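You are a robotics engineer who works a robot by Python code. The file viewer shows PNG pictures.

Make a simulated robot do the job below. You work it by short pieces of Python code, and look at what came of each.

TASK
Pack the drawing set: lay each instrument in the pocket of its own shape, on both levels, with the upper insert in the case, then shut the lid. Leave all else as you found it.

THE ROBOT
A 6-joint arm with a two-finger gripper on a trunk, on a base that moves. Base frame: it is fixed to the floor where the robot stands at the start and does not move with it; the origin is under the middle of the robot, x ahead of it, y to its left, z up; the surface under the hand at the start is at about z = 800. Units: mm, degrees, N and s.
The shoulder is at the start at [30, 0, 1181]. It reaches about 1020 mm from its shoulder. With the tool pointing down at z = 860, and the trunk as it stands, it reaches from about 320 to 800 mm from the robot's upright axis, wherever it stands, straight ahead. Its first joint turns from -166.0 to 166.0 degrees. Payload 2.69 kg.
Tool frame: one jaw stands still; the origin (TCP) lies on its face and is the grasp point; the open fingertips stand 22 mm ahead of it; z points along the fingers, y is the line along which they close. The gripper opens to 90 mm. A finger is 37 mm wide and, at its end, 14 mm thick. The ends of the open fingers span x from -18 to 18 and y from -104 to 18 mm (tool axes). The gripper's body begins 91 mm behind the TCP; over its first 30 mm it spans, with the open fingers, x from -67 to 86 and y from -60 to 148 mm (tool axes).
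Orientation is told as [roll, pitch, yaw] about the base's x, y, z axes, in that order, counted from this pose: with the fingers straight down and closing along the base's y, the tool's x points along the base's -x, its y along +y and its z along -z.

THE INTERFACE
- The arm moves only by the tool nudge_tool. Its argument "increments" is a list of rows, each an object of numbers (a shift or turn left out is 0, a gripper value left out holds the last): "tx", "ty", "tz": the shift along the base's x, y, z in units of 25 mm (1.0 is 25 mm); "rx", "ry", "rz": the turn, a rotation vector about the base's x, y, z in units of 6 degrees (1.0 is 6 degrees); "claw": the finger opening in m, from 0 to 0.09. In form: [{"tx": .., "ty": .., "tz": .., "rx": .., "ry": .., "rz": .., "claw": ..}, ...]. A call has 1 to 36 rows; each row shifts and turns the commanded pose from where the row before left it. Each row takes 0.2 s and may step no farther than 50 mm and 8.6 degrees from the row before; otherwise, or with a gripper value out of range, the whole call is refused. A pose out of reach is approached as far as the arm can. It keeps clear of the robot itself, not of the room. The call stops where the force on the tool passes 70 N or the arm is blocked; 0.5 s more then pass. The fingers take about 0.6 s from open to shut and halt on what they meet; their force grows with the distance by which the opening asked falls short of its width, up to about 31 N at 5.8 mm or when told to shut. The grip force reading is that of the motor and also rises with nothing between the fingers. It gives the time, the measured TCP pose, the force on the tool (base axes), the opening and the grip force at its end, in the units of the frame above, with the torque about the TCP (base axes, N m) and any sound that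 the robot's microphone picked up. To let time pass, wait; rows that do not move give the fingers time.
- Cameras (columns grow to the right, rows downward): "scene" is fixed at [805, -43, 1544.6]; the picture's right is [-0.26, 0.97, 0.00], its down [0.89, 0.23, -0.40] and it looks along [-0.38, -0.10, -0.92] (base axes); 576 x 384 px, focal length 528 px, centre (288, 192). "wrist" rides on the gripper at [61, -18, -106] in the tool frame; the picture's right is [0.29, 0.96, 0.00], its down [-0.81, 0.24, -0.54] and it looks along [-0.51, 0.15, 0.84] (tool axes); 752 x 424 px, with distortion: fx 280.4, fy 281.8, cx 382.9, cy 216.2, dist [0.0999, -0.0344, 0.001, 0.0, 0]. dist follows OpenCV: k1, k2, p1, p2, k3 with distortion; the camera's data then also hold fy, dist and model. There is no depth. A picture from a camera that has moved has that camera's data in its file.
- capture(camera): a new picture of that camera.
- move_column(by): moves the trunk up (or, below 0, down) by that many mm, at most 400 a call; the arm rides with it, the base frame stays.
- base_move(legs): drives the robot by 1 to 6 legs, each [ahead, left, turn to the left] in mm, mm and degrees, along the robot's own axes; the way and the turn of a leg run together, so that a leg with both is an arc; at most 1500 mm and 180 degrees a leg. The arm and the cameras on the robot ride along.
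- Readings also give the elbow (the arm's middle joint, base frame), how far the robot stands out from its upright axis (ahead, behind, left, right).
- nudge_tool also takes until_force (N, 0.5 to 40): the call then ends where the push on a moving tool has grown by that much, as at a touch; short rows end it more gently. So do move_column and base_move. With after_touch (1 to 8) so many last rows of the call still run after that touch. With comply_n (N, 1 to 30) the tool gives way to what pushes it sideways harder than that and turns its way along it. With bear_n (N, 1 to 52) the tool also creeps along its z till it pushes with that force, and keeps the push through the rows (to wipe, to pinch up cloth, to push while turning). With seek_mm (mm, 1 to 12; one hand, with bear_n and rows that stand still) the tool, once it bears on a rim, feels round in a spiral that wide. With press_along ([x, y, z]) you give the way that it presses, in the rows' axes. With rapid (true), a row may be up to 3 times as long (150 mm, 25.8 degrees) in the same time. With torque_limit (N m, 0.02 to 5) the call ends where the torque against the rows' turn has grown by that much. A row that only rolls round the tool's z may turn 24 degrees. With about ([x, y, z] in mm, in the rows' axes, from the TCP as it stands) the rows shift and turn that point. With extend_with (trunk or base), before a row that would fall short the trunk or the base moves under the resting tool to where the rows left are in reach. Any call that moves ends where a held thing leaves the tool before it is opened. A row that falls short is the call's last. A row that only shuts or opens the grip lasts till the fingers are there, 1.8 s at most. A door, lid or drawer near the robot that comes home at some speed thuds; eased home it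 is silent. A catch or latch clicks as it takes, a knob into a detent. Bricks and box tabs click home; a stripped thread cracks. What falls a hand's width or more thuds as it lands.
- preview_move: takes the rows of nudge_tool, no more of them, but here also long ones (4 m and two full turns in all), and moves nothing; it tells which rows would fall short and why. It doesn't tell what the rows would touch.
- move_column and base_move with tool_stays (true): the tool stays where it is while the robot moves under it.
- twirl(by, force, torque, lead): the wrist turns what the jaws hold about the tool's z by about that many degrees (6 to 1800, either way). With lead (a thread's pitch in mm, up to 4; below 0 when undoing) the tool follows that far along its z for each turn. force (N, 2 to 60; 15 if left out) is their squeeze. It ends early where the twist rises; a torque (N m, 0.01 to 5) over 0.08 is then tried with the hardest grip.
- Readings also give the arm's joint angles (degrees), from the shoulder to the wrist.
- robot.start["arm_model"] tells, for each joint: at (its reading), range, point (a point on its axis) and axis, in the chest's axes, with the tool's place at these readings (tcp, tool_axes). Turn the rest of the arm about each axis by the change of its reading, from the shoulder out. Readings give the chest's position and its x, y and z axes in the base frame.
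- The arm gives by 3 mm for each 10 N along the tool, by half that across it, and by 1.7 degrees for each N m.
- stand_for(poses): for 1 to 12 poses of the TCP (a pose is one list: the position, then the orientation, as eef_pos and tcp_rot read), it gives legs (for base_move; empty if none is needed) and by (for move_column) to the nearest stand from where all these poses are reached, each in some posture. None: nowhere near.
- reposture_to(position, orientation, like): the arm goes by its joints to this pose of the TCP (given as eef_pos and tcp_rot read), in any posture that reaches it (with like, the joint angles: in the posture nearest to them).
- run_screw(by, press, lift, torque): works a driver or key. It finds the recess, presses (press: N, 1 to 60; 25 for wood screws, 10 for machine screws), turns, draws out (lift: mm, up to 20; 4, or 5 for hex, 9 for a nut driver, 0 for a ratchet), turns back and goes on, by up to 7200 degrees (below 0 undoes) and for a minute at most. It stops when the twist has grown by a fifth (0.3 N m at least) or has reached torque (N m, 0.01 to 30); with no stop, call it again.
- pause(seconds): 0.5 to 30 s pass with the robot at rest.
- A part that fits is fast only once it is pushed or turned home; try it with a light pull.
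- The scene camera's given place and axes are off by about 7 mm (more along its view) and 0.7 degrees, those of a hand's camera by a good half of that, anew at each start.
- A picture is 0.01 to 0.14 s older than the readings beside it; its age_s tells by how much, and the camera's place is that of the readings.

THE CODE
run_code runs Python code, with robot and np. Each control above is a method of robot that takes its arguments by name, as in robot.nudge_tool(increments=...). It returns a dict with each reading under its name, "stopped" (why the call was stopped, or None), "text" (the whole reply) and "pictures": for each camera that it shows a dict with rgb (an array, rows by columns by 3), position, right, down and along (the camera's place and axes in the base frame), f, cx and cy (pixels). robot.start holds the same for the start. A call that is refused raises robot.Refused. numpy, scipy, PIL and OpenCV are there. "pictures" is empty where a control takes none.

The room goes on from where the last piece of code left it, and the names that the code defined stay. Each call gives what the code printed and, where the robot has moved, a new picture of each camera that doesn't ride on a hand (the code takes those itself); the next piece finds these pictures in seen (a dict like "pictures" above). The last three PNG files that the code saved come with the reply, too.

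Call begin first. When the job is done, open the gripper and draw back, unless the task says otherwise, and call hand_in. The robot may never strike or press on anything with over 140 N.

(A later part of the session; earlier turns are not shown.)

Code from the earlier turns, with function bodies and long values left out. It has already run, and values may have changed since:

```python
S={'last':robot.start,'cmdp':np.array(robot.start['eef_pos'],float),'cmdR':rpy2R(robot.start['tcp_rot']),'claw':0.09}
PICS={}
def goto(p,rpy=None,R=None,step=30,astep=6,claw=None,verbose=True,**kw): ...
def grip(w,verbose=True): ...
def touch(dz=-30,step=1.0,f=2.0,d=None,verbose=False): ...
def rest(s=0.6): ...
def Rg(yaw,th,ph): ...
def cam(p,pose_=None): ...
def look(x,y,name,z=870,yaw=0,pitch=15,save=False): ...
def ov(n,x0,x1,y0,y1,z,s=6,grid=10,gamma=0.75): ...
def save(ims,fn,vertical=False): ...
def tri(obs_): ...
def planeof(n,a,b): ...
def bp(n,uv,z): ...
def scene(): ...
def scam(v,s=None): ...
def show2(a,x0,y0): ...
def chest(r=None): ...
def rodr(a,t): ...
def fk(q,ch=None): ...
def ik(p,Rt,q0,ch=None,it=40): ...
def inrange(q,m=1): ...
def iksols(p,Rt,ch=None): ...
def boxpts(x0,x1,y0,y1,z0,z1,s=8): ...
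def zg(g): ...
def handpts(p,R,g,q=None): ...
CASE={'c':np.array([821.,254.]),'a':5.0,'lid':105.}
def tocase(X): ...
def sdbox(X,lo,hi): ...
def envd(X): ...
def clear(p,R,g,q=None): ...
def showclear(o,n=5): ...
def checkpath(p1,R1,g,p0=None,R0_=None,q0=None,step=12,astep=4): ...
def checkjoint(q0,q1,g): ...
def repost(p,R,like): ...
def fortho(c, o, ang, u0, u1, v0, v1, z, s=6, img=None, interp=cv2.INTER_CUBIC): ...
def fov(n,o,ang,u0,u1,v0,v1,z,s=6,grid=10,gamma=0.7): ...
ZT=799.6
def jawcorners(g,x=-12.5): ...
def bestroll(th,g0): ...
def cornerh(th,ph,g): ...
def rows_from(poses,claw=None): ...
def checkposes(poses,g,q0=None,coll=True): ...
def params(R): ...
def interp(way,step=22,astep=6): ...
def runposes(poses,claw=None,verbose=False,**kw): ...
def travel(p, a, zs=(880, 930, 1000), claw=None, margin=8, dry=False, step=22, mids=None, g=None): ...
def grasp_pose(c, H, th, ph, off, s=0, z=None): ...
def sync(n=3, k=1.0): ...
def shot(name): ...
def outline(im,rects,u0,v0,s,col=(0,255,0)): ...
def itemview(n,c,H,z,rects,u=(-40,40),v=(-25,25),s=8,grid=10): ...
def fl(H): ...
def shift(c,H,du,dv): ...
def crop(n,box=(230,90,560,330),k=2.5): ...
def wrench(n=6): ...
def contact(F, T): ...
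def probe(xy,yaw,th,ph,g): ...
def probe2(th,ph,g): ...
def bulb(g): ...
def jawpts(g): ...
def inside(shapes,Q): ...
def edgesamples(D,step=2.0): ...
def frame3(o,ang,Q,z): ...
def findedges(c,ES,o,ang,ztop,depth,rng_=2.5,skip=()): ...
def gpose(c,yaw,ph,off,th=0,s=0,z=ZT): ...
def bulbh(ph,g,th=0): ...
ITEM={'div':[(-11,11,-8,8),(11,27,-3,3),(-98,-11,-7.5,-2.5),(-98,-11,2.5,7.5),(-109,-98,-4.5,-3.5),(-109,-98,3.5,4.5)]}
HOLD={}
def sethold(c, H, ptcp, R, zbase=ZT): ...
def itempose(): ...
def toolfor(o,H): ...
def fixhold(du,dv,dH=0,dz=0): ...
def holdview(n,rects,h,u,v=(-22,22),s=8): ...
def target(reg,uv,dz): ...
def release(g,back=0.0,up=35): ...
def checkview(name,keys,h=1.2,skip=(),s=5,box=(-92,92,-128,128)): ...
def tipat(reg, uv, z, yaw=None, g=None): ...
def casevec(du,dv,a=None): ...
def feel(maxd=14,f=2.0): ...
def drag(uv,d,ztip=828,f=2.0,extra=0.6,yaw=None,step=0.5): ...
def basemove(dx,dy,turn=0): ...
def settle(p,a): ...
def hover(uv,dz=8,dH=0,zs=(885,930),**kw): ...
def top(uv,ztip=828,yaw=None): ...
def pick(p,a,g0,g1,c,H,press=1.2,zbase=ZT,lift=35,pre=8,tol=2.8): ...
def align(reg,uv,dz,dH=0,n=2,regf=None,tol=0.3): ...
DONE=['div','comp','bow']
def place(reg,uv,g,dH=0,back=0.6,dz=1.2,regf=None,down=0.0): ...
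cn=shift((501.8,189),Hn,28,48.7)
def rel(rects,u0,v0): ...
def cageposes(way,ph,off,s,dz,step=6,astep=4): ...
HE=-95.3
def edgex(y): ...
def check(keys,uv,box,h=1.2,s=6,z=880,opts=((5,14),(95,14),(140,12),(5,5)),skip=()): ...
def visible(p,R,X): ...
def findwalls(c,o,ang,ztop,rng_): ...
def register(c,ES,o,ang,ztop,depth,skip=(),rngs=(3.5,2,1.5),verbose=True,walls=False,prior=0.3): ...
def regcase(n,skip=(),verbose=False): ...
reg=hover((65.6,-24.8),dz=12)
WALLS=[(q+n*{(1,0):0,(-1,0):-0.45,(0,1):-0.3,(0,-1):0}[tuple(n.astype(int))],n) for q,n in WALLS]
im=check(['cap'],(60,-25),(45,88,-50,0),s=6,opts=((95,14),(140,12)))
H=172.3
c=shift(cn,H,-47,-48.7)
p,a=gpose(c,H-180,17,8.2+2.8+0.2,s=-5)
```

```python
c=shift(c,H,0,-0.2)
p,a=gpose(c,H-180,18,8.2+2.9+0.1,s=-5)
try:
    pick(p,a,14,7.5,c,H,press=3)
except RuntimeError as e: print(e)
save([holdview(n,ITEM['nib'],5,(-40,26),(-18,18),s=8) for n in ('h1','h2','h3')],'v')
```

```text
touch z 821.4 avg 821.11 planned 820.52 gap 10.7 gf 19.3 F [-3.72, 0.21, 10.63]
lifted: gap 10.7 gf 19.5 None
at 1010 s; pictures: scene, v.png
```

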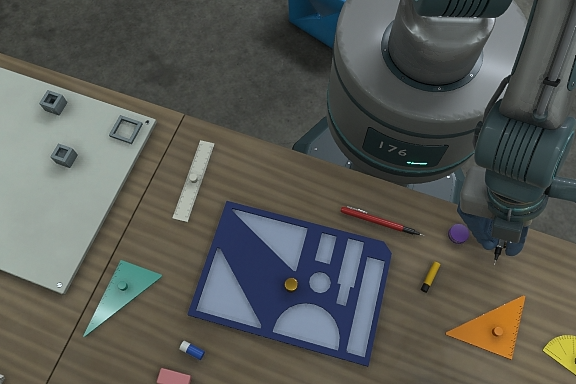

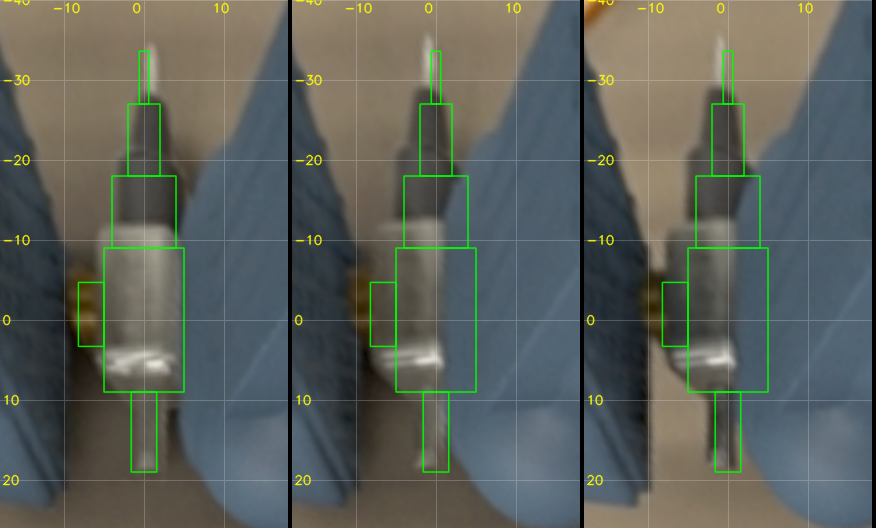

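```python
fixhold(-1.2,-0.9)
reg=hover((-47,-48.7),dz=14); regcase('p',verbose=True)
v1=holdview('p',ITEM['nib'],5,(-40,26),(-18,18),s=8)
reg=align(reg,(-47,-48.7),8,n=1)
r=touch(-8,step=0.5,f=2.0); r=rest(); shot('p1'); reg=regcase('p1',verbose=True); o,Hh=itempose()
print('underside',o[2]-reg[3],'F',r['mean force'],'off',(o-target(reg,(-47,-48.7),0)[0]).round(2),Hh-reg[2])
save([v1,crop('p1',(230,40,560,330),1.8)],'v')
```

```text
[(('jaw', 'cfloor'), 12.8), (('fix', 'cfloor'), 14.6), (('jaw', 'table'), 25.2), (('fix', 'table'), 27.0)]
gap 10.7
reg [821.42 252.45   4.74 813.16] n 121 nu 6 wall u/v 24 53 mad 0.07
  residual [-0.15 -0.57 -0.12] -0.16
reg [821.56 251.7    4.54 812.84] n 130 nu 6 wall u/v 25 51 mad 0.07
underside 0.31663433107189576 F [0.0, -0.2, -0.26] off [0.05 0.6  0.32] 0.1988671749243025
at 1025 s; pictures: scene, v.png
```

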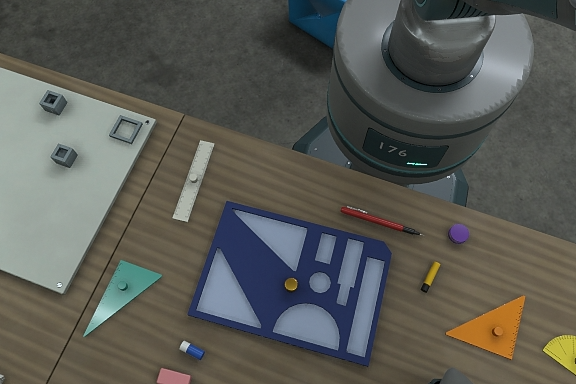

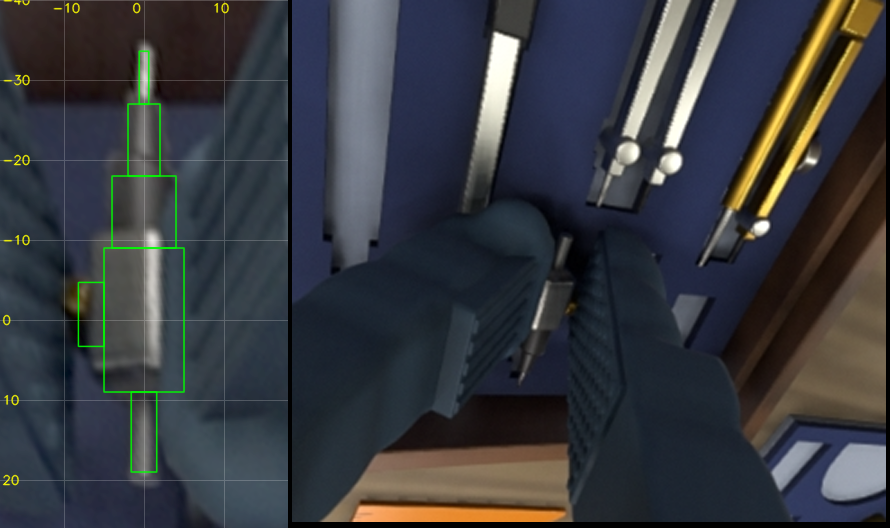

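```python
goto(S['cp']+casevec(0,-0.8)+[0,0,2],verbose=False); rest(0.5); shot('p1'); reg=regcase('p1'); print((itempose()[0]-target(reg,(-47,-48.7),0)[0]).round(2))
release(14,back=0.5)
im=check(['nib','bar'],(-50,-48),(-88,0,-90,-10),s=6,opts=((95,14),(5,14))); save([im],'v')
```

```text
[0.13 0.73 2.59]
at 1034 s; pictures: scene, v.png
```

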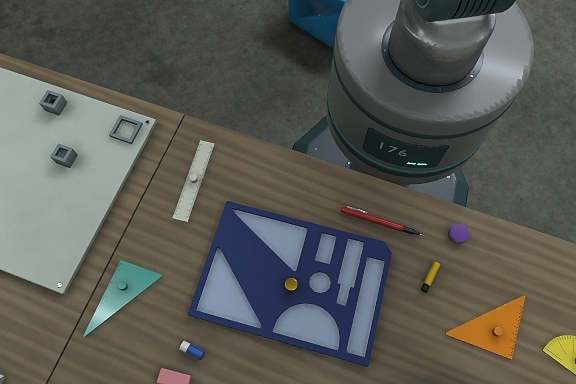

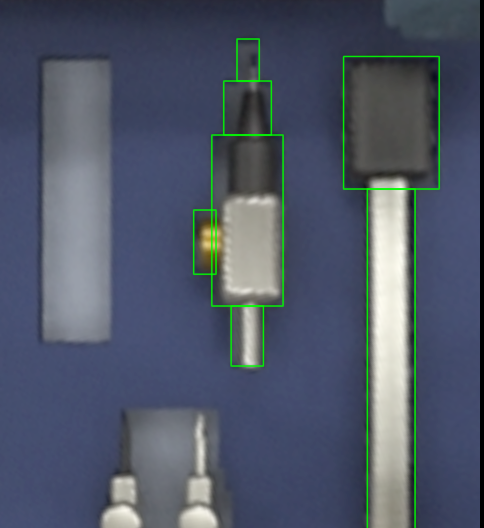

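```python
DONE.append('nib')
ITEM['yellow']=[(-23,23,-5,5)]
H=-18.; c=np.array([585.,106.5])
p,a=gpose(c,H+90,3.8,23+0.7+1.0)
print([q.round(0) for q in iksols(p,Rg(*a))])
travel(p+[0,0,25],a,claw=0.065); settle(p+[0,0,25],a); shot('h')
save([itemview('h',c,H,ZT+h,ITEM['yellow'],u=(-34,34),v=(-18,18),s=8) for h in (5,)],'v')
```

```text
[array([ -9.,  18.,   0., 131.,   3.,  35., -66.]), array([  -9.,   18.,    0.,  131., -177.,  -35.,  114.])]
at 1038 s; pictures: scene, v.png
```

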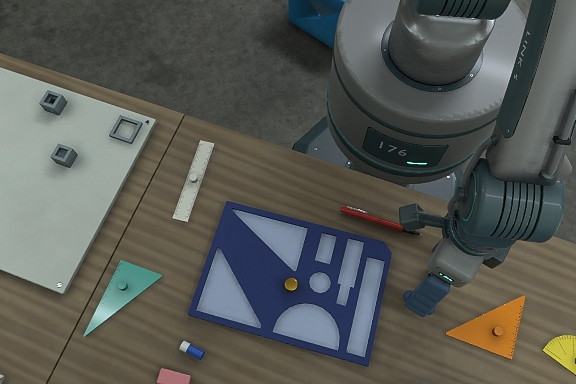

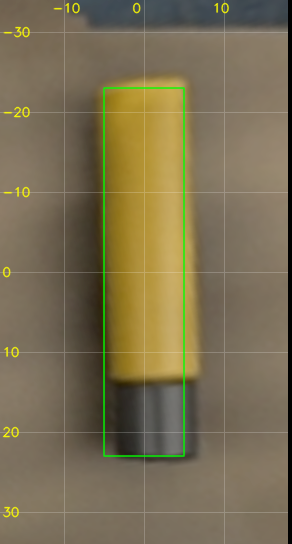

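```python
c=shift(c,H,-0.2,0.8); H+=2.2
p,a=gpose(c,H+90,3.8,23+0.7+0.8)
try:
    pick(p,a,50,42,c,H,press=0.6)
except RuntimeError as e: print(e)
save([holdview(n,ITEM['yellow'],5,(-34,34),(-18,18),s=7) for n in ('h2','h3')],'v')
for du in (0,4,6,8,10):
    o,Ht=target([*CASE['c'],CASE['a'],812],(-54.6+du,-77.8),3); pt,Rt=toolfor(o,Ht); print(du,showclear(clear(pt,Rt,50),3))
```

```text
touch z 822.1 avg 821.85 planned 821.55 gap 44.5 gf 14.2 F [0.31, 0.0, 0.57]
lifted: gap 44.5 gf 14.8 None
0 [(('fix', 'cnear'), -3.1), (('fix', 'cfloor'), 3.3), (('jaw', 'cfloor'), 3.5)]
4 [(('fix', 'cnear'), -2.3), (('fix', 'cfloor'), 3.3), (('jaw', 'cfloor'), 3.5)]
6 [(('fix', 'cnear'), -0.3), (('fix', 'cfloor'), 3.3), (('jaw', 'cfloor'), 3.5)]
8 [(('fix', 'cnear'), 1.7), (('fix', 'cfloor'), 3.3), (('jaw', 'cfloor'), 3.5)]
10 [(('fix', 'cfloor'), 3.3), (('jaw', 'cfloor'), 3.5), (('fix', 'cnear'), 3.7)]
at 1049 s; pictures: scene, v.png
```

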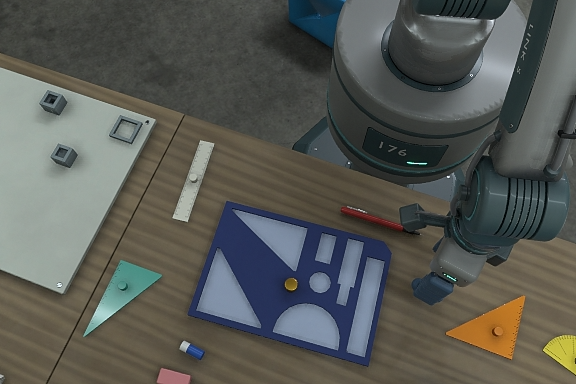

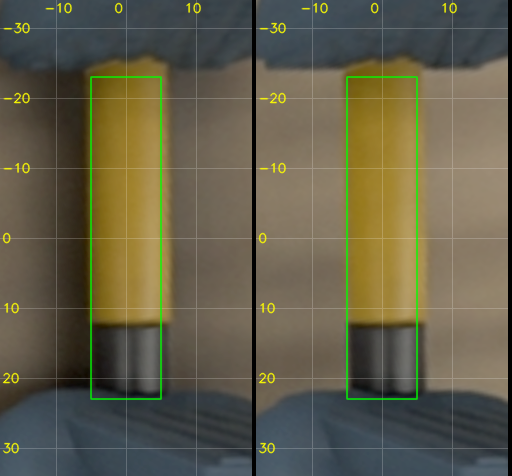

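```python
fixhold(-1.0,0.5,0.6)
uv=(-54.6+7.5,-77.8)
reg=hover(uv,dz=30); regcase('p',verbose=True)
def lower(reg,uv,dz0,maxd,dH=0,regf=None):
    regf=regf or regcase
    reg=align(reg,uv,dz0,dH,1,regf)
    r=touch(-maxd,step=0.6,f=2.0); r=rest(); shot('p1'); reg=regf('p1',verbose=True); o,Hh=itempose()
    e=o-target(reg,uv,0)[0]; f_,l_=fl(reg[2])
    print('underside',round(e[2],1),'F',r['mean force'],'off u,v',round(e@f_,2),round(e@l_,2),'dH',round((Hh-reg[2]-dH+180)%360-180,2)); return reg
reg=lower(reg,uv,27,27)
save([crop('p1',(130,20,560,330),1.8)],'v')
```

```text
[(('fix', 'cnear'), 8.9), (('fix', 'cfloor'), 30.3), (('jaw', 'cfloor'), 30.4), (('jaw', 'cright'), 36.1)]
gap 44.5
reg [820.33 254.     5.13 812.79] n 181 nu 20 wall u/v 70 3 mad 0.08
  residual [ 0.75 -0.57  0.1 ] 0.17
reg [820.52 254.29   5.26 811.75] n 173 nu 15 wall u/v 43 0 mad 0.07
underside 1.0 F [-0.05, 0.34, 0.76] off u,v -0.39 -0.16 dH -0.13
at 1065 s; pictures: scene, v.png
```

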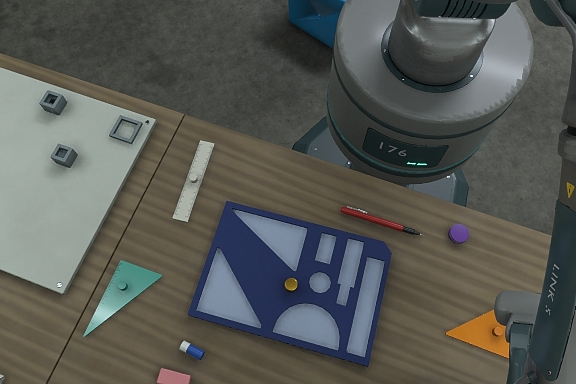

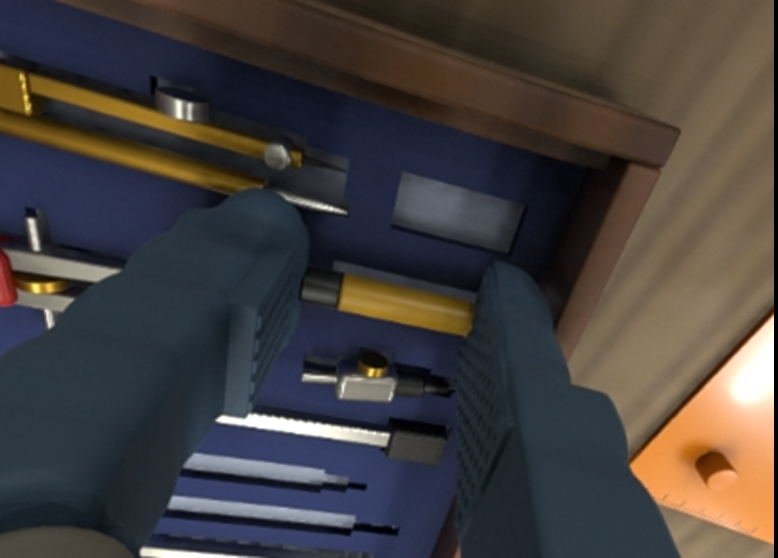

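```python
goto(S['cp']+[0,0,4],verbose=False)
release(48,back=0.5,up=40)
im=check(['yellow','bow'],(-45,-80),(-88,10,-115,-45),s=6,opts=((95,14),(5,14))); save([im],'v')
```

```text
at 1071 s; pictures: scene, v.png
```

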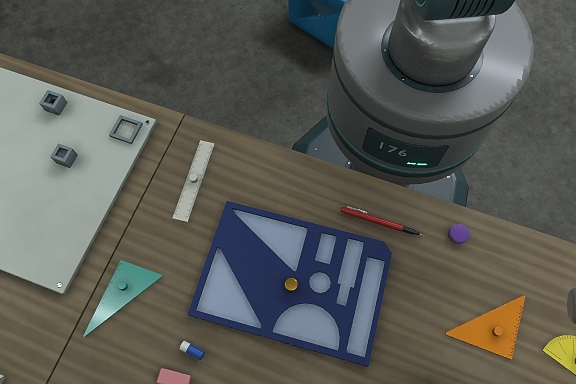

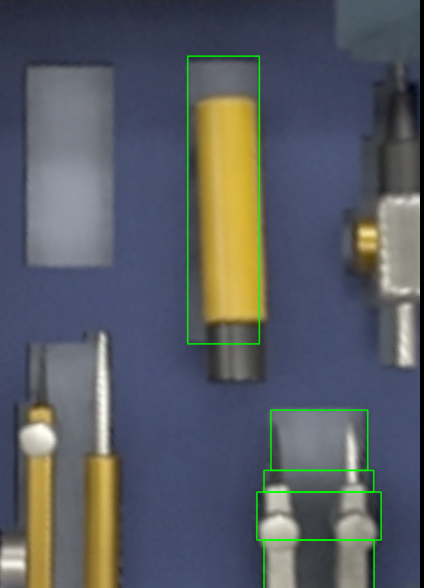

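```python
drag((-40,-78),(-6.8,-1.0),extra=1.0)
im=check(['yellow','bow'],(-45,-80),(-88,10,-115,-45),s=5,opts=((95,14),(5,14))); save([im],'v')
```

```text
top before (821.8, [0.33, -0.38, 1.1]) F after drag [0.06, 0.44, -0.08] top after (817.9, [-0.38, -0.05, 1.33])
at 1092 s; pictures: scene, v.png
```

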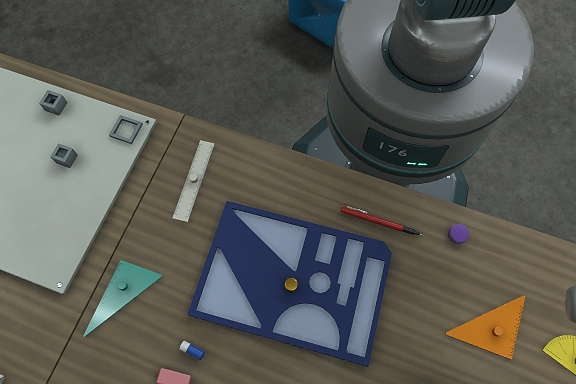

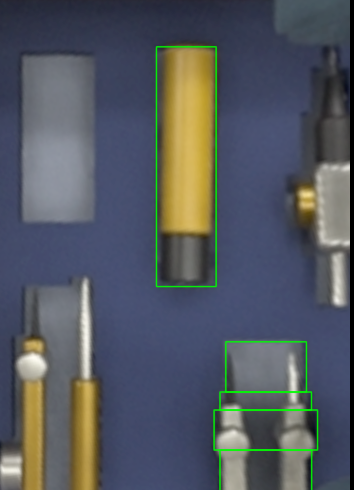

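```python
DONE.append('yellow')
ITEM['blue']=[(-16,16,-6.3,6.3)]
H=-100.; c=np.array([768.5,-187.7])
p,a=gpose(c,H+90,4.8,16+1.0+0.8)
travel(p+[0,0,25],a,claw=0.05); settle(p+[0,0,25],a); shot('h')
save([itemview('h',c,H,ZT+h,ITEM['blue'],u=(-28,28),v=(-18,18),s=8) for h in (6.3,)],'v')
```

```text
at 1098 s; pictures: scene, v.png
```

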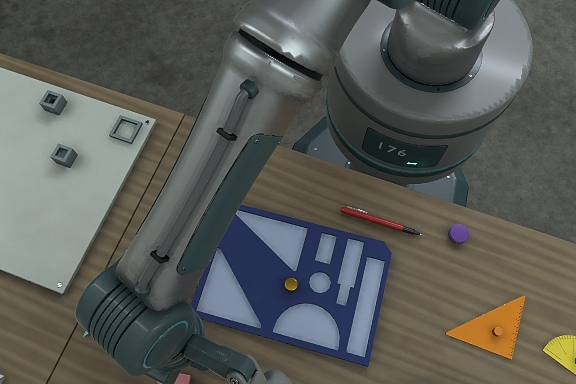

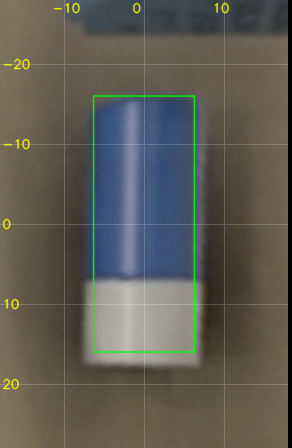

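```python
c=shift(c,H,1.2,0.1); H+=-0.7
p,a=gpose(c,H+90,4.8,16+1.0+0.9)
pick(p,a,36.5,28,c,H,press=0.6)
v1=holdview('h3',ITEM['blue'],6.3,(-28,28),(-18,18),s=7)
fixhold(-0.9,0)
uv=(-60.6+7.5,-103.6)
reg=hover(uv,dz=30); regcase('p',verbose=True)
save([v1,holdview('p',ITEM['blue'],6.3,(-28,28),(-18,18),s=7)],'v')
o,Ht=target(reg,uv,3); pt,Rt=toolfor(o,Ht); print(showclear(clear(pt,Rt,36),4))
```

```text
touch z 821.3 avg 821.26 planned 821.52 gap 31.0 gf 17.1 F [0.91, 0.02, 1.88]
lifted: gap 31.0 gf 17.9 None
[(('fix', 'cnear'), 9.1), (('fix', 'cright'), 11.9), (('jaw', 'cright'), 12.3), (('jaw', 'cfloor'), 29.6)]
gap 31.0
reg [820.01 254.36   5.1  810.35] n 122 nu 9 wall u/v 54 1 mad 0.1
[(('jaw', 'cfloor'), 0.8), (('fix', 'cfloor'), 1.1), (('fix', 'cnear'), 2.3), (('fix', 'cright'), 4.0)]
at 1115 s; pictures: scene, v.png
```

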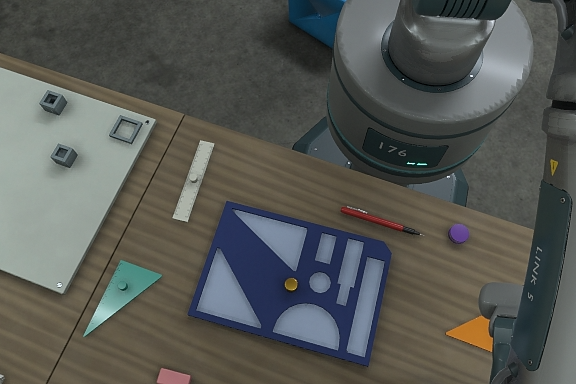

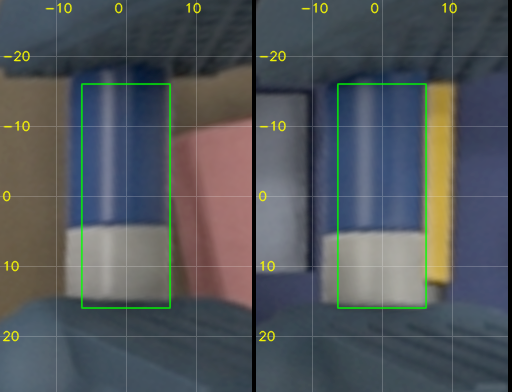

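```python
fixhold(-0.8,-1.1,-0.3)
reg=lower(reg,uv,27,22)
o,Hh=itempose(); e=o-target(reg,uv,0)[0]
goto(S['cp']-[e[0],e[1],0],verbose=False); rest(0.5)
release(35,back=0.3,up=40)
im=check(['blue','drop'],(-50,-104),(-88,0,-128,-70),s=6,opts=((95,14),(5,14))); save([im],'v')
```

```text
residual [ 0.52 -0.35  0.58] -0.06
reg [821.42 254.39   5.02 811.28] n 123 nu 2 wall u/v 45 0 mad 0.08
underside 4.5 F [-0.12, -0.25, 0.02] off u,v -1.25 0.02 dH 0.08
at 1132 s; pictures: scene, v.png
```

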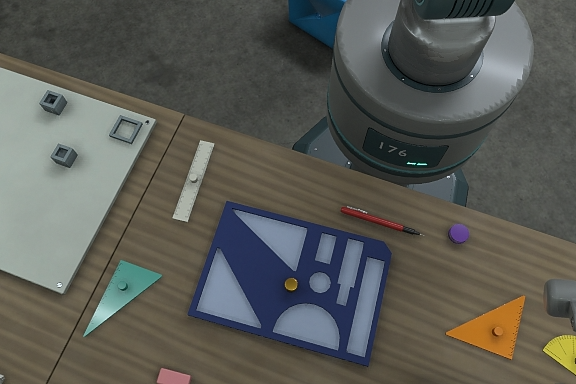

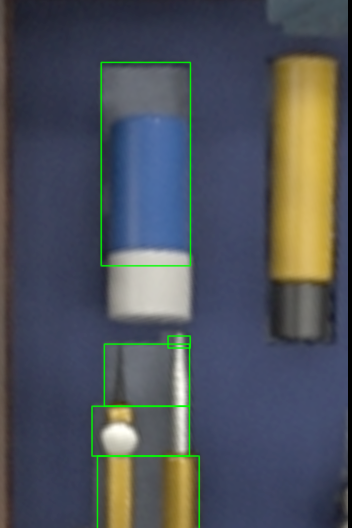

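```python
p,a=tipat([*CASE['c'],CASE['a']],(-50,-102.5),820,95); print(showclear(clear(p,Rg(*a),4),3))
drag((-42,-102.5),(-9,-0.3),ztip=832,extra=1.0,yaw=95)
im=check(['blue','drop'],(-55,-104),(-88,0,-128,-70),s=5,opts=((95,14),(5,14))); save([im],'v')
```

```text
[(('fix', 'cright'), 5.5), (('fix', 'cfloor'), 8.0), (('jaw', 'cright'), 10.4)]
top before (824.4, [0.3, -0.49, 1.07]) F after drag [0.11, -0.15, 0.92] top after (824.7, [0.06, -0.32, 1.01])
at 1148 s; pictures: scene, v.png
```

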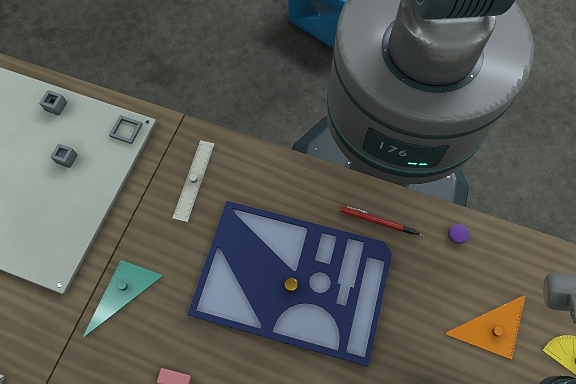

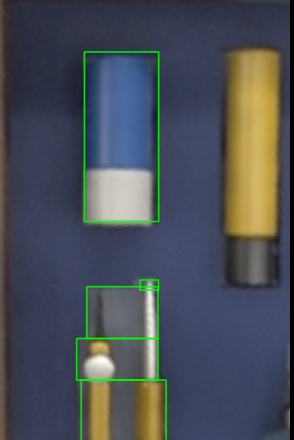

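```python
drag((-50,-103.5),(-2.0,0),ztip=832,extra=1.0,yaw=95)
im=check(['blue','drop'],(-55,-104),(-88,0,-128,-70),s=5,opts=((95,14),(5,14))); save([im],'v')
```

```text
top before (825.8, [-0.07, 0.0, 1.04]) F after drag [0.06, 0.3, -0.08] top after (821.9, [0.27, -0.34, 1.37])
at 1162 s; pictures: scene, v.png
```

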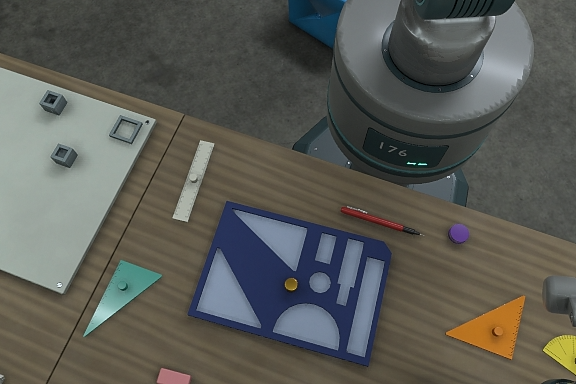

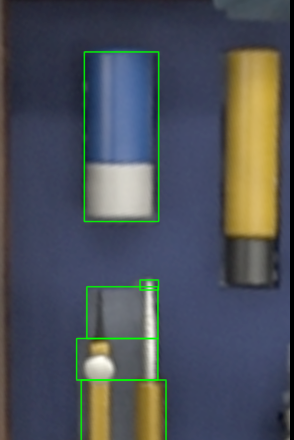

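```python
DONE.append('blue')
ITEM['pencil']=rel([(-38.7,73.5,-2.8,7.2),(34,66,-5.8,-2.8),(-48,-38.7,-0.3,4.7),(-54.5,-48,1.7,2.7)],10,2.2)
travel([660,60,890],[20,0,0],zs=(890,))
basemove(-110,-40)
H=-93.6; c=shift((518,-39.5),H,-63.5,0)
p,a=gpose(c,HE,0,5+2.5,s=2)
travel(p+[0,0,22],a,claw=0.05); settle(p+[0,0,22],a); shot('h')
save([itemview('h',c,H,ZT+5,ITEM['pencil'],u=(-70,70),v=(-20,20),s=6)],'v')
```

```text
base [50.9, 11.7, -0.1] None
at 1173 s; pictures: scene, v.png
```

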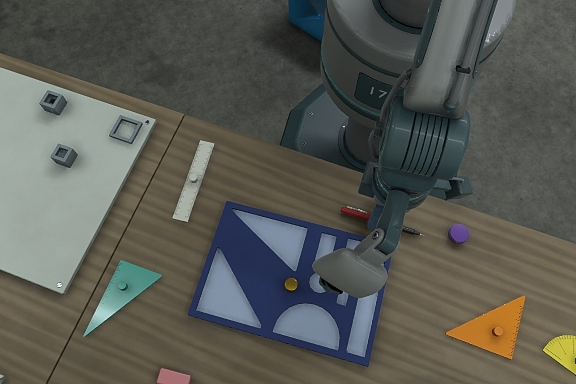

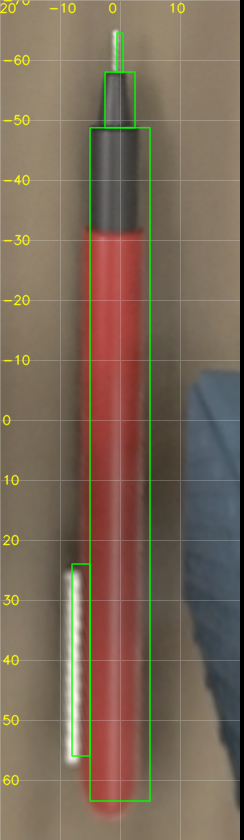

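```python
c=shift(c,H,0,-1.3); H-=0.3
def pushside(c,yaw,w2,dist,s=2,gap0=2.0,step=2.5,z=None,up=22):
    # flat fixed face pushes along -l(yaw); w2: from the item's centre line to its pushed side
    f,l=fl(yaw); p,a=gpose(c,yaw,0,w2+gap0,s=s)
    goto(p+[0,0,13],R=Rg(*a),claw=0.0,verbose=False); grip(0,False); goto(p+[0,0,4],step=5,verbose=False)
    r=touch(-9,step=0.6,f=2.2); r=rest(0.5)
    if abs(r['eef_pos'][2]-p[2])>2.5: raise RuntimeError('odd touch %s'%r['eef_pos'])
    goto(S['cp']+[0,0,1.8],verbose=False)
    r=goto(S['cp']-l*(dist+gap0),step=step,verbose=False); r=rest(0.5); shot('h1'); print('push end F',r['mean force'])
    goto(S['cp']+l*2.5,verbose=False); goto(S['cp']+[0,0,up],step=6,verbose=False); grip(50,False); sync(k=0.6); shot('h')
    return np.array(c)-l[:2]*dist
c=pushside(c,HE,5,45); H=HE
save([itemview('h',c,H,ZT+5,ITEM['pencil'],u=(-70,70),v=(-35,15),s=5),itemview('h',c,H,ZT,[],u=(-70,70),v=(-35,0),s=5)],'v')
```

```text
push end F [0.35, 0.23, -0.27]
at 1187 s; pictures: scene, v.png
```

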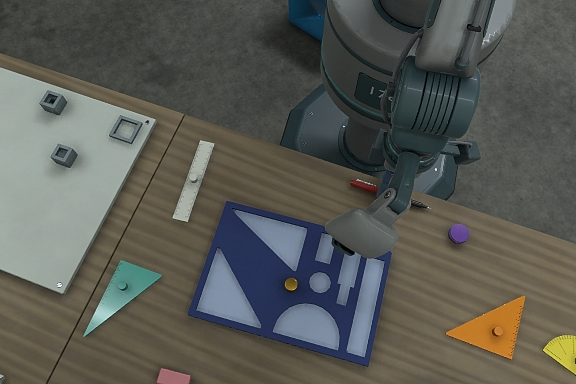

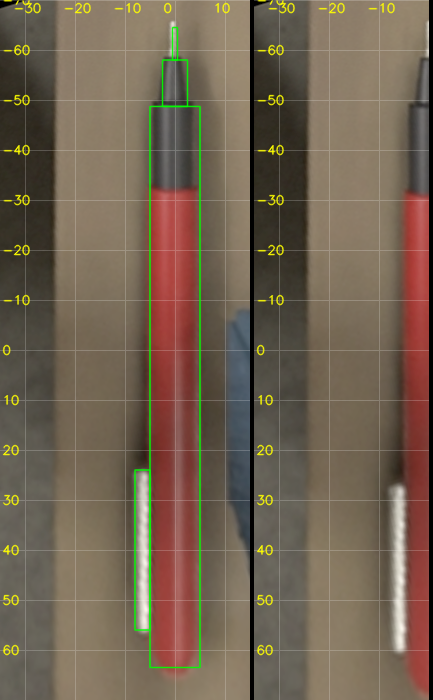

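```python
c=shift(c,H,-0.6,-0.2)
c=pushside(c,HE,5,15.2)
p,a=gpose(c,H+180,-4,9+0.3,s=-1)
travel(p+[0,0,18],a,claw=0.04); settle(p+[0,0,18],a); shot('h')
save([itemview('h',c,H,ZT+5,ITEM['pencil'],u=(-70,70),v=(-20,20),s=5),itemview('h',c,H,ZT,[],u=(-70,70),v=(-20,0),s=5)],'v')
```

```text
push end F [0.39, -0.04, -0.04]
at 1206 s; pictures: scene, v.png
```

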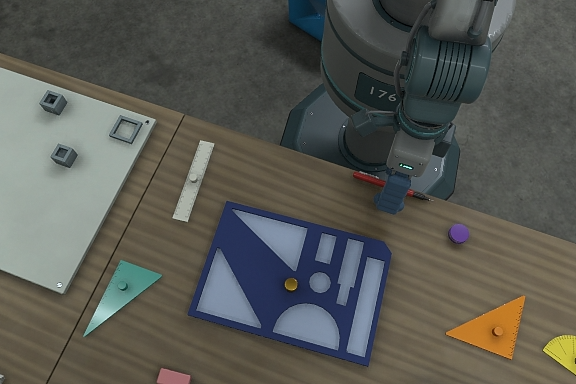

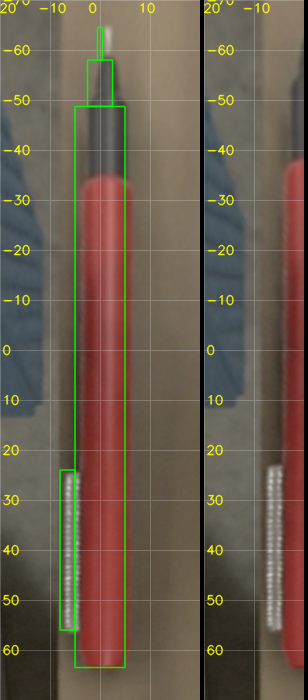

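```python
def edgepick(c,H,off,ph,g0,steps,g1,s=0):
    p,a=gpose(c,H+180,ph,off,s=s); R=Rg(*a)
    zb=lambda g: ZT-(jawpts(g)@R.T)[:,2].min()
    goto([p[0],p[1],zb(g0)+17],R=R,claw=g0/1000,step=8,verbose=False); grip(g0,False)
    r=touch(-22,step=0.7,f=2.2); r=rest(0.5); print('touch',r['eef_pos'][2],'exp',round(zb(g0),1),r['mean force'])
    if abs(r['eef_pos'][2]-zb(g0))>2.5: raise RuntimeError('odd touch')
    shot('h1')
    for g in steps:
        grip(g,False); r=touch(-5,step=0.5,f=2.0); r=rest(0.5); print('gap',r['finger_gap'],'z',r['eef_pos'][2],'exp',round(zb(g),1),r['grasp_force'],r['mean force'])
    goto(S['cp']-[0,0,0.7],verbose=False); grip(g1,False); r=rest(0.5); shot('h2'); z=(r['eef_pos'][2]+PICS['h2']['tcp_cam'][0][2])/2
    print('gap',r['finger_gap'],'gf',r['grasp_force'],'z',z,r['mean force'])
    if r['grasp_force']<8: raise RuntimeError('nothing held')
    f,l=fl(H); tp=np.array([p[0],p[1],z])
    # rod centre: 5 from the fixed face, 5 over the table
    zt=(z-ZT-5+(R@[0,-5,0])[2])/-(R[2,2]); ctr=tp+R@[0,-5,zt]; ctr=ctr-f*((ctr[:2]-c)@f[:2]); print('rod at tool z',round(zt,1))
    sethold(ctr[:2],H,tp,R)
    goto(S['cp']+[0,0,3],step=1.5,verbose=False); r=rest(0.5); print('lift 3:',r['finger_gap'],r['grasp_force'])
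    goto(S['cp']+[0,0,11],step=3,verbose=False); r=goto(S['cp']+[40,0,12],step=8,verbose=False); print('in:',r['finger_gap'],r['grasp_force']); shot('h3')
edgepick(c,H,9.5,-4,18.5,[15,11.5],4,s=-1)
save([holdview(n,ITEM['pencil'],5,(-70,70),(-16,16),s=5) for n in ('h2','h3')],'v')
```

```text
touch 821.4 exp 813.6 [-0.02, 0.18, 0.35]
Traceback (most recent call last):
  File "code108", line 20, in <module>
    edgepick(c,H,9.5,-4,18.5,[15,11.5],4,s=-1)
    ~~~~~~~~^^^^^^^^^^^^^^^^^^^^^^^^^^^^^^^^^^
  File "code108", line 7, in edgepick
    if abs(r['eef_pos'][2]-zb(g0))>2.5: raise RuntimeError('odd touch')
                                        ^^^^^^^^^^^^^^^^^^^^^^^^^^^^^^^
RuntimeError: odd touch
at 1212 s; pictures: scene
```

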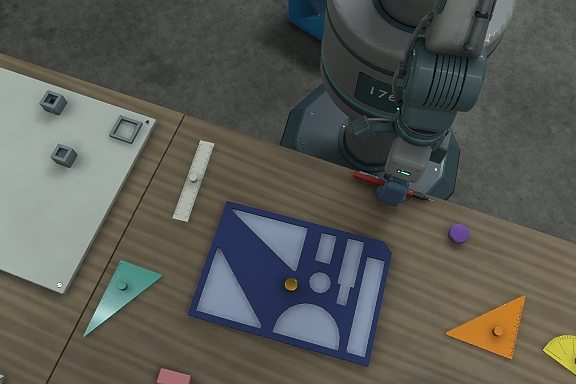

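```python
goto(S['cp']+[0,0,6],step=3,verbose=False)
edgepick(c,H,10.8,-4,20,[16.5,13],4,s=-1)
save([holdview(n,ITEM['pencil'],5,(-70,70),(-16,16),s=5) for n in ('h2','h3')],'v')
```

```text
touch 813.6 exp 813.8 [0.11, 0.41, 0.56]
gap 15.8 z 813.1 exp 813.2 0.1 [0.01, 0.64, 0.48]
gap 13.3 z 812.8 exp 812.6 0.1 [-0.01, 0.01, 0.17]
gap 8.9 gf 26.2 z 812.2273714782069 [-0.24, 0.14, 0.37]
rod at tool z 8.0
lift 3: 8.9 26.1
in: 8.9 26.4
at 1233 s; pictures: scene, v.png
```

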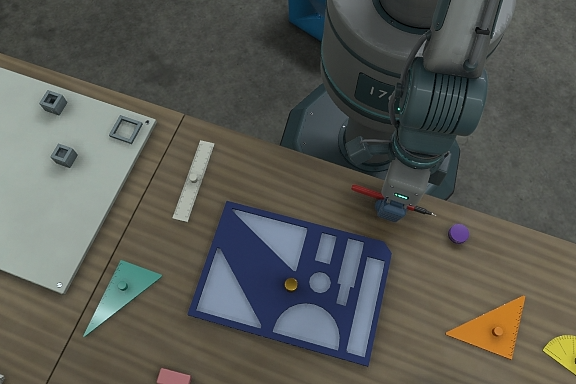

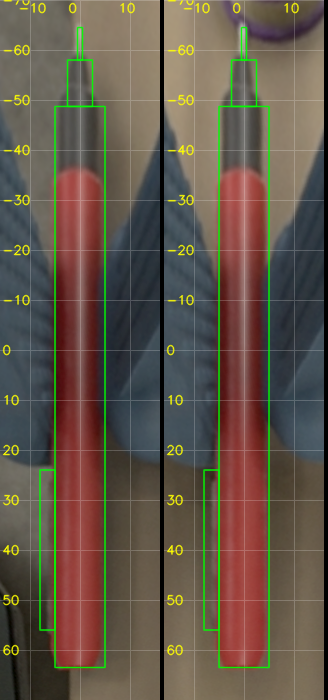

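```python
def reroll(ph,hc=5.0):
    ctr=HOLD['t']+HOLD['R']@[0,0,hc]; R=Rg(180,0,ph)   # item heading 0 for tool yaw 180
    HOLD['R']=R.T; HOLD['t']=ctr-HOLD['R']@[0,0,hc]
fixhold(-0.1,-0.3); reroll(20)
goto(S['cp']+[30,0,45],step=10,verbose=False)
basemove(105,-30)
uv=(10,2.2)
reg=hover(uv,dz=16); regcase('p',verbose=True)
save([holdview('p',ITEM['pencil'],5,(-70,70),(-16,16),s=5),PICS['p']['rgb']],'v')
```

```text
base [155.0, -21.4, 0.0] None
[(('jaw', 'cfloor'), 7.8), (('fix', 'cfloor'), 9.4), (('jaw', 'table'), 20.2), (('fix', 'table'), 21.8)]
gap 8.9
reg [821.19 254.11   4.87 811.42] n 81 nu 10 wall u/v 24 61 mad 0.1
at 1242 s; pictures: scene, v.png
```

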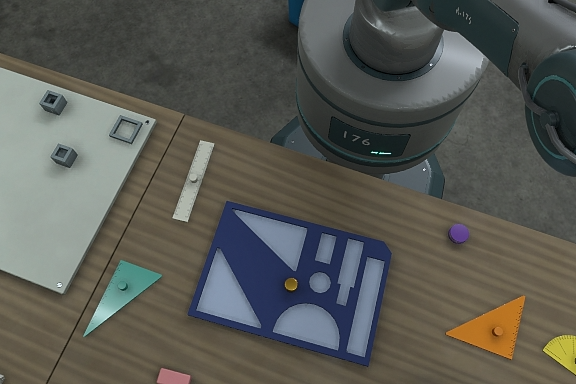

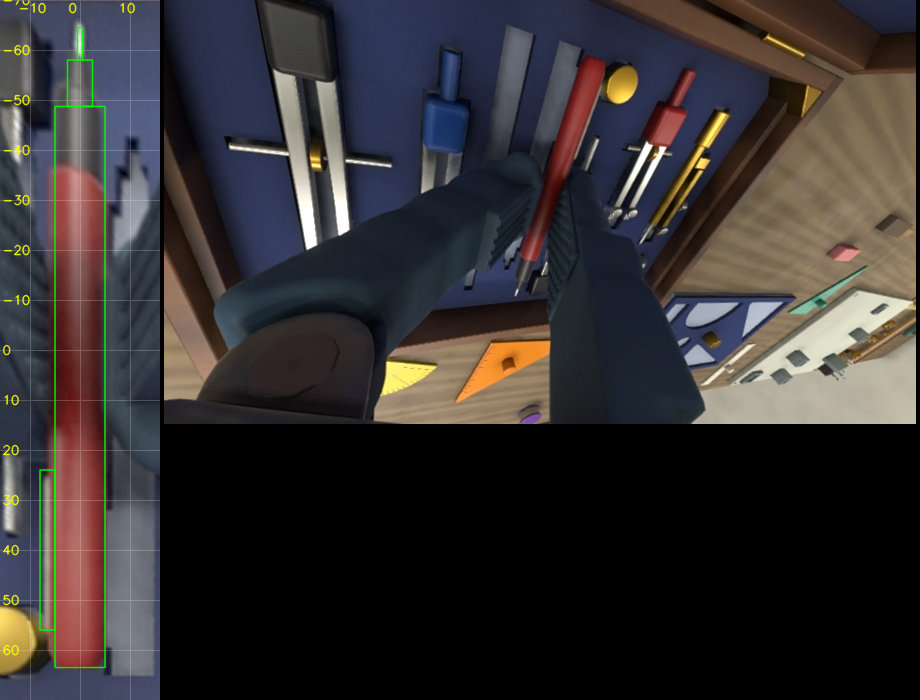

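```python
fixhold(-0.3,-0.1)
place(reg,(10,1.9),13,dz=9.0,back=0.3)
im=check(['pencil'],(5,2),(-65,85,-35,35),s=6,opts=((95,14),(140,12),(5,14))); save([im],'v')
```

```text
residual [ 0.14 -0.59  0.92] -0.11
  residual [-0.94 -0.22 -0.48] 0.33
  residual [ 0.6  -0.34  0.19] 0.24
F [0.13, 0.26, -0.03] reg [821.   252.86   5.33 812.05]
at 1254 s; pictures: scene, v.png
```

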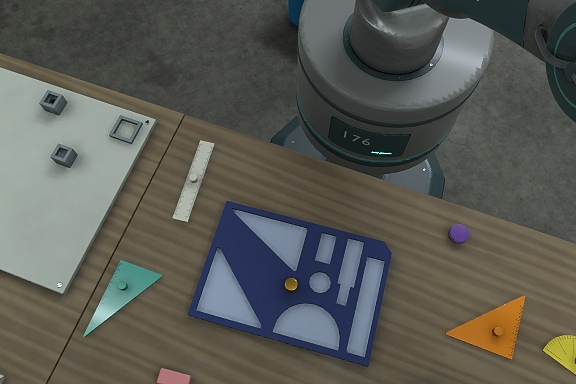

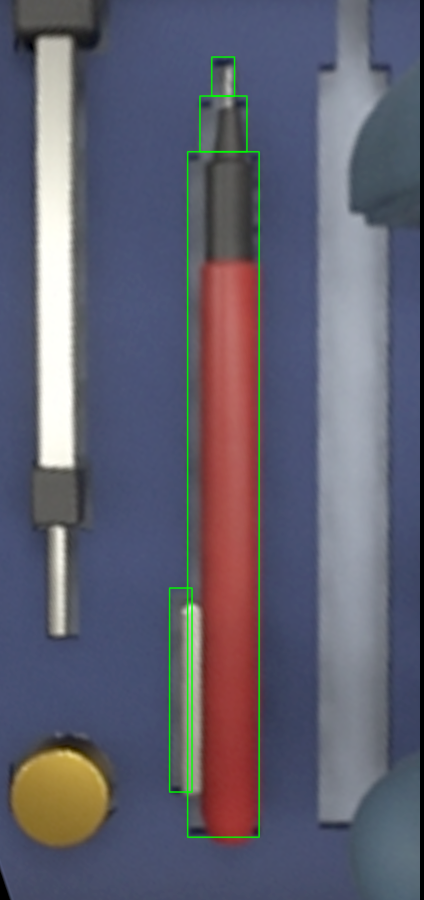

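```python
drag((45,3.3),(-1.6,-0.3),extra=0.8)
im=check(['pencil'],(30,2),(-65,85,-15,20),s=6,opts=((95,14),(140,12),(5,14))); save([im],'v')
```

```text
top before (819.0, [0.2, 0.14, 0.04]) F after drag [1.11, -0.55, 3.88] top after (817.9, [0.17, -0.27, 1.41])
at 1274 s; pictures: scene, v.png
```

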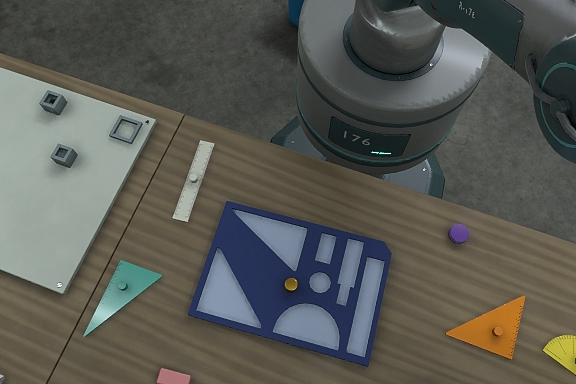

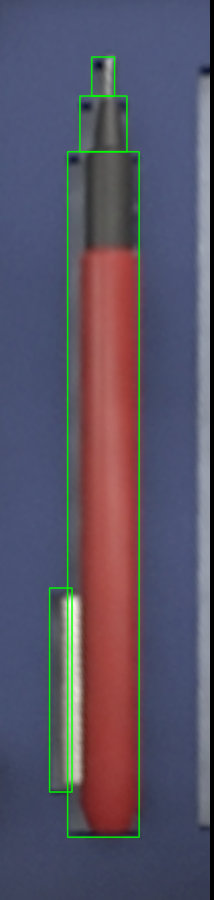

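```python
DONE.append('pencil')
UP={'c':np.array([640.,-82.]),'a':0.0,'z':807.6}
save([fov('c7',UP['c'],0,-100,100,-140,140,807.6,s=5)],'v')
save([fov('c9',UP['c'],0,-100,100,-140,140,807.6,s=5)],'v2')
```

```text
at 1274 s; pictures: v.png, v2.png
```

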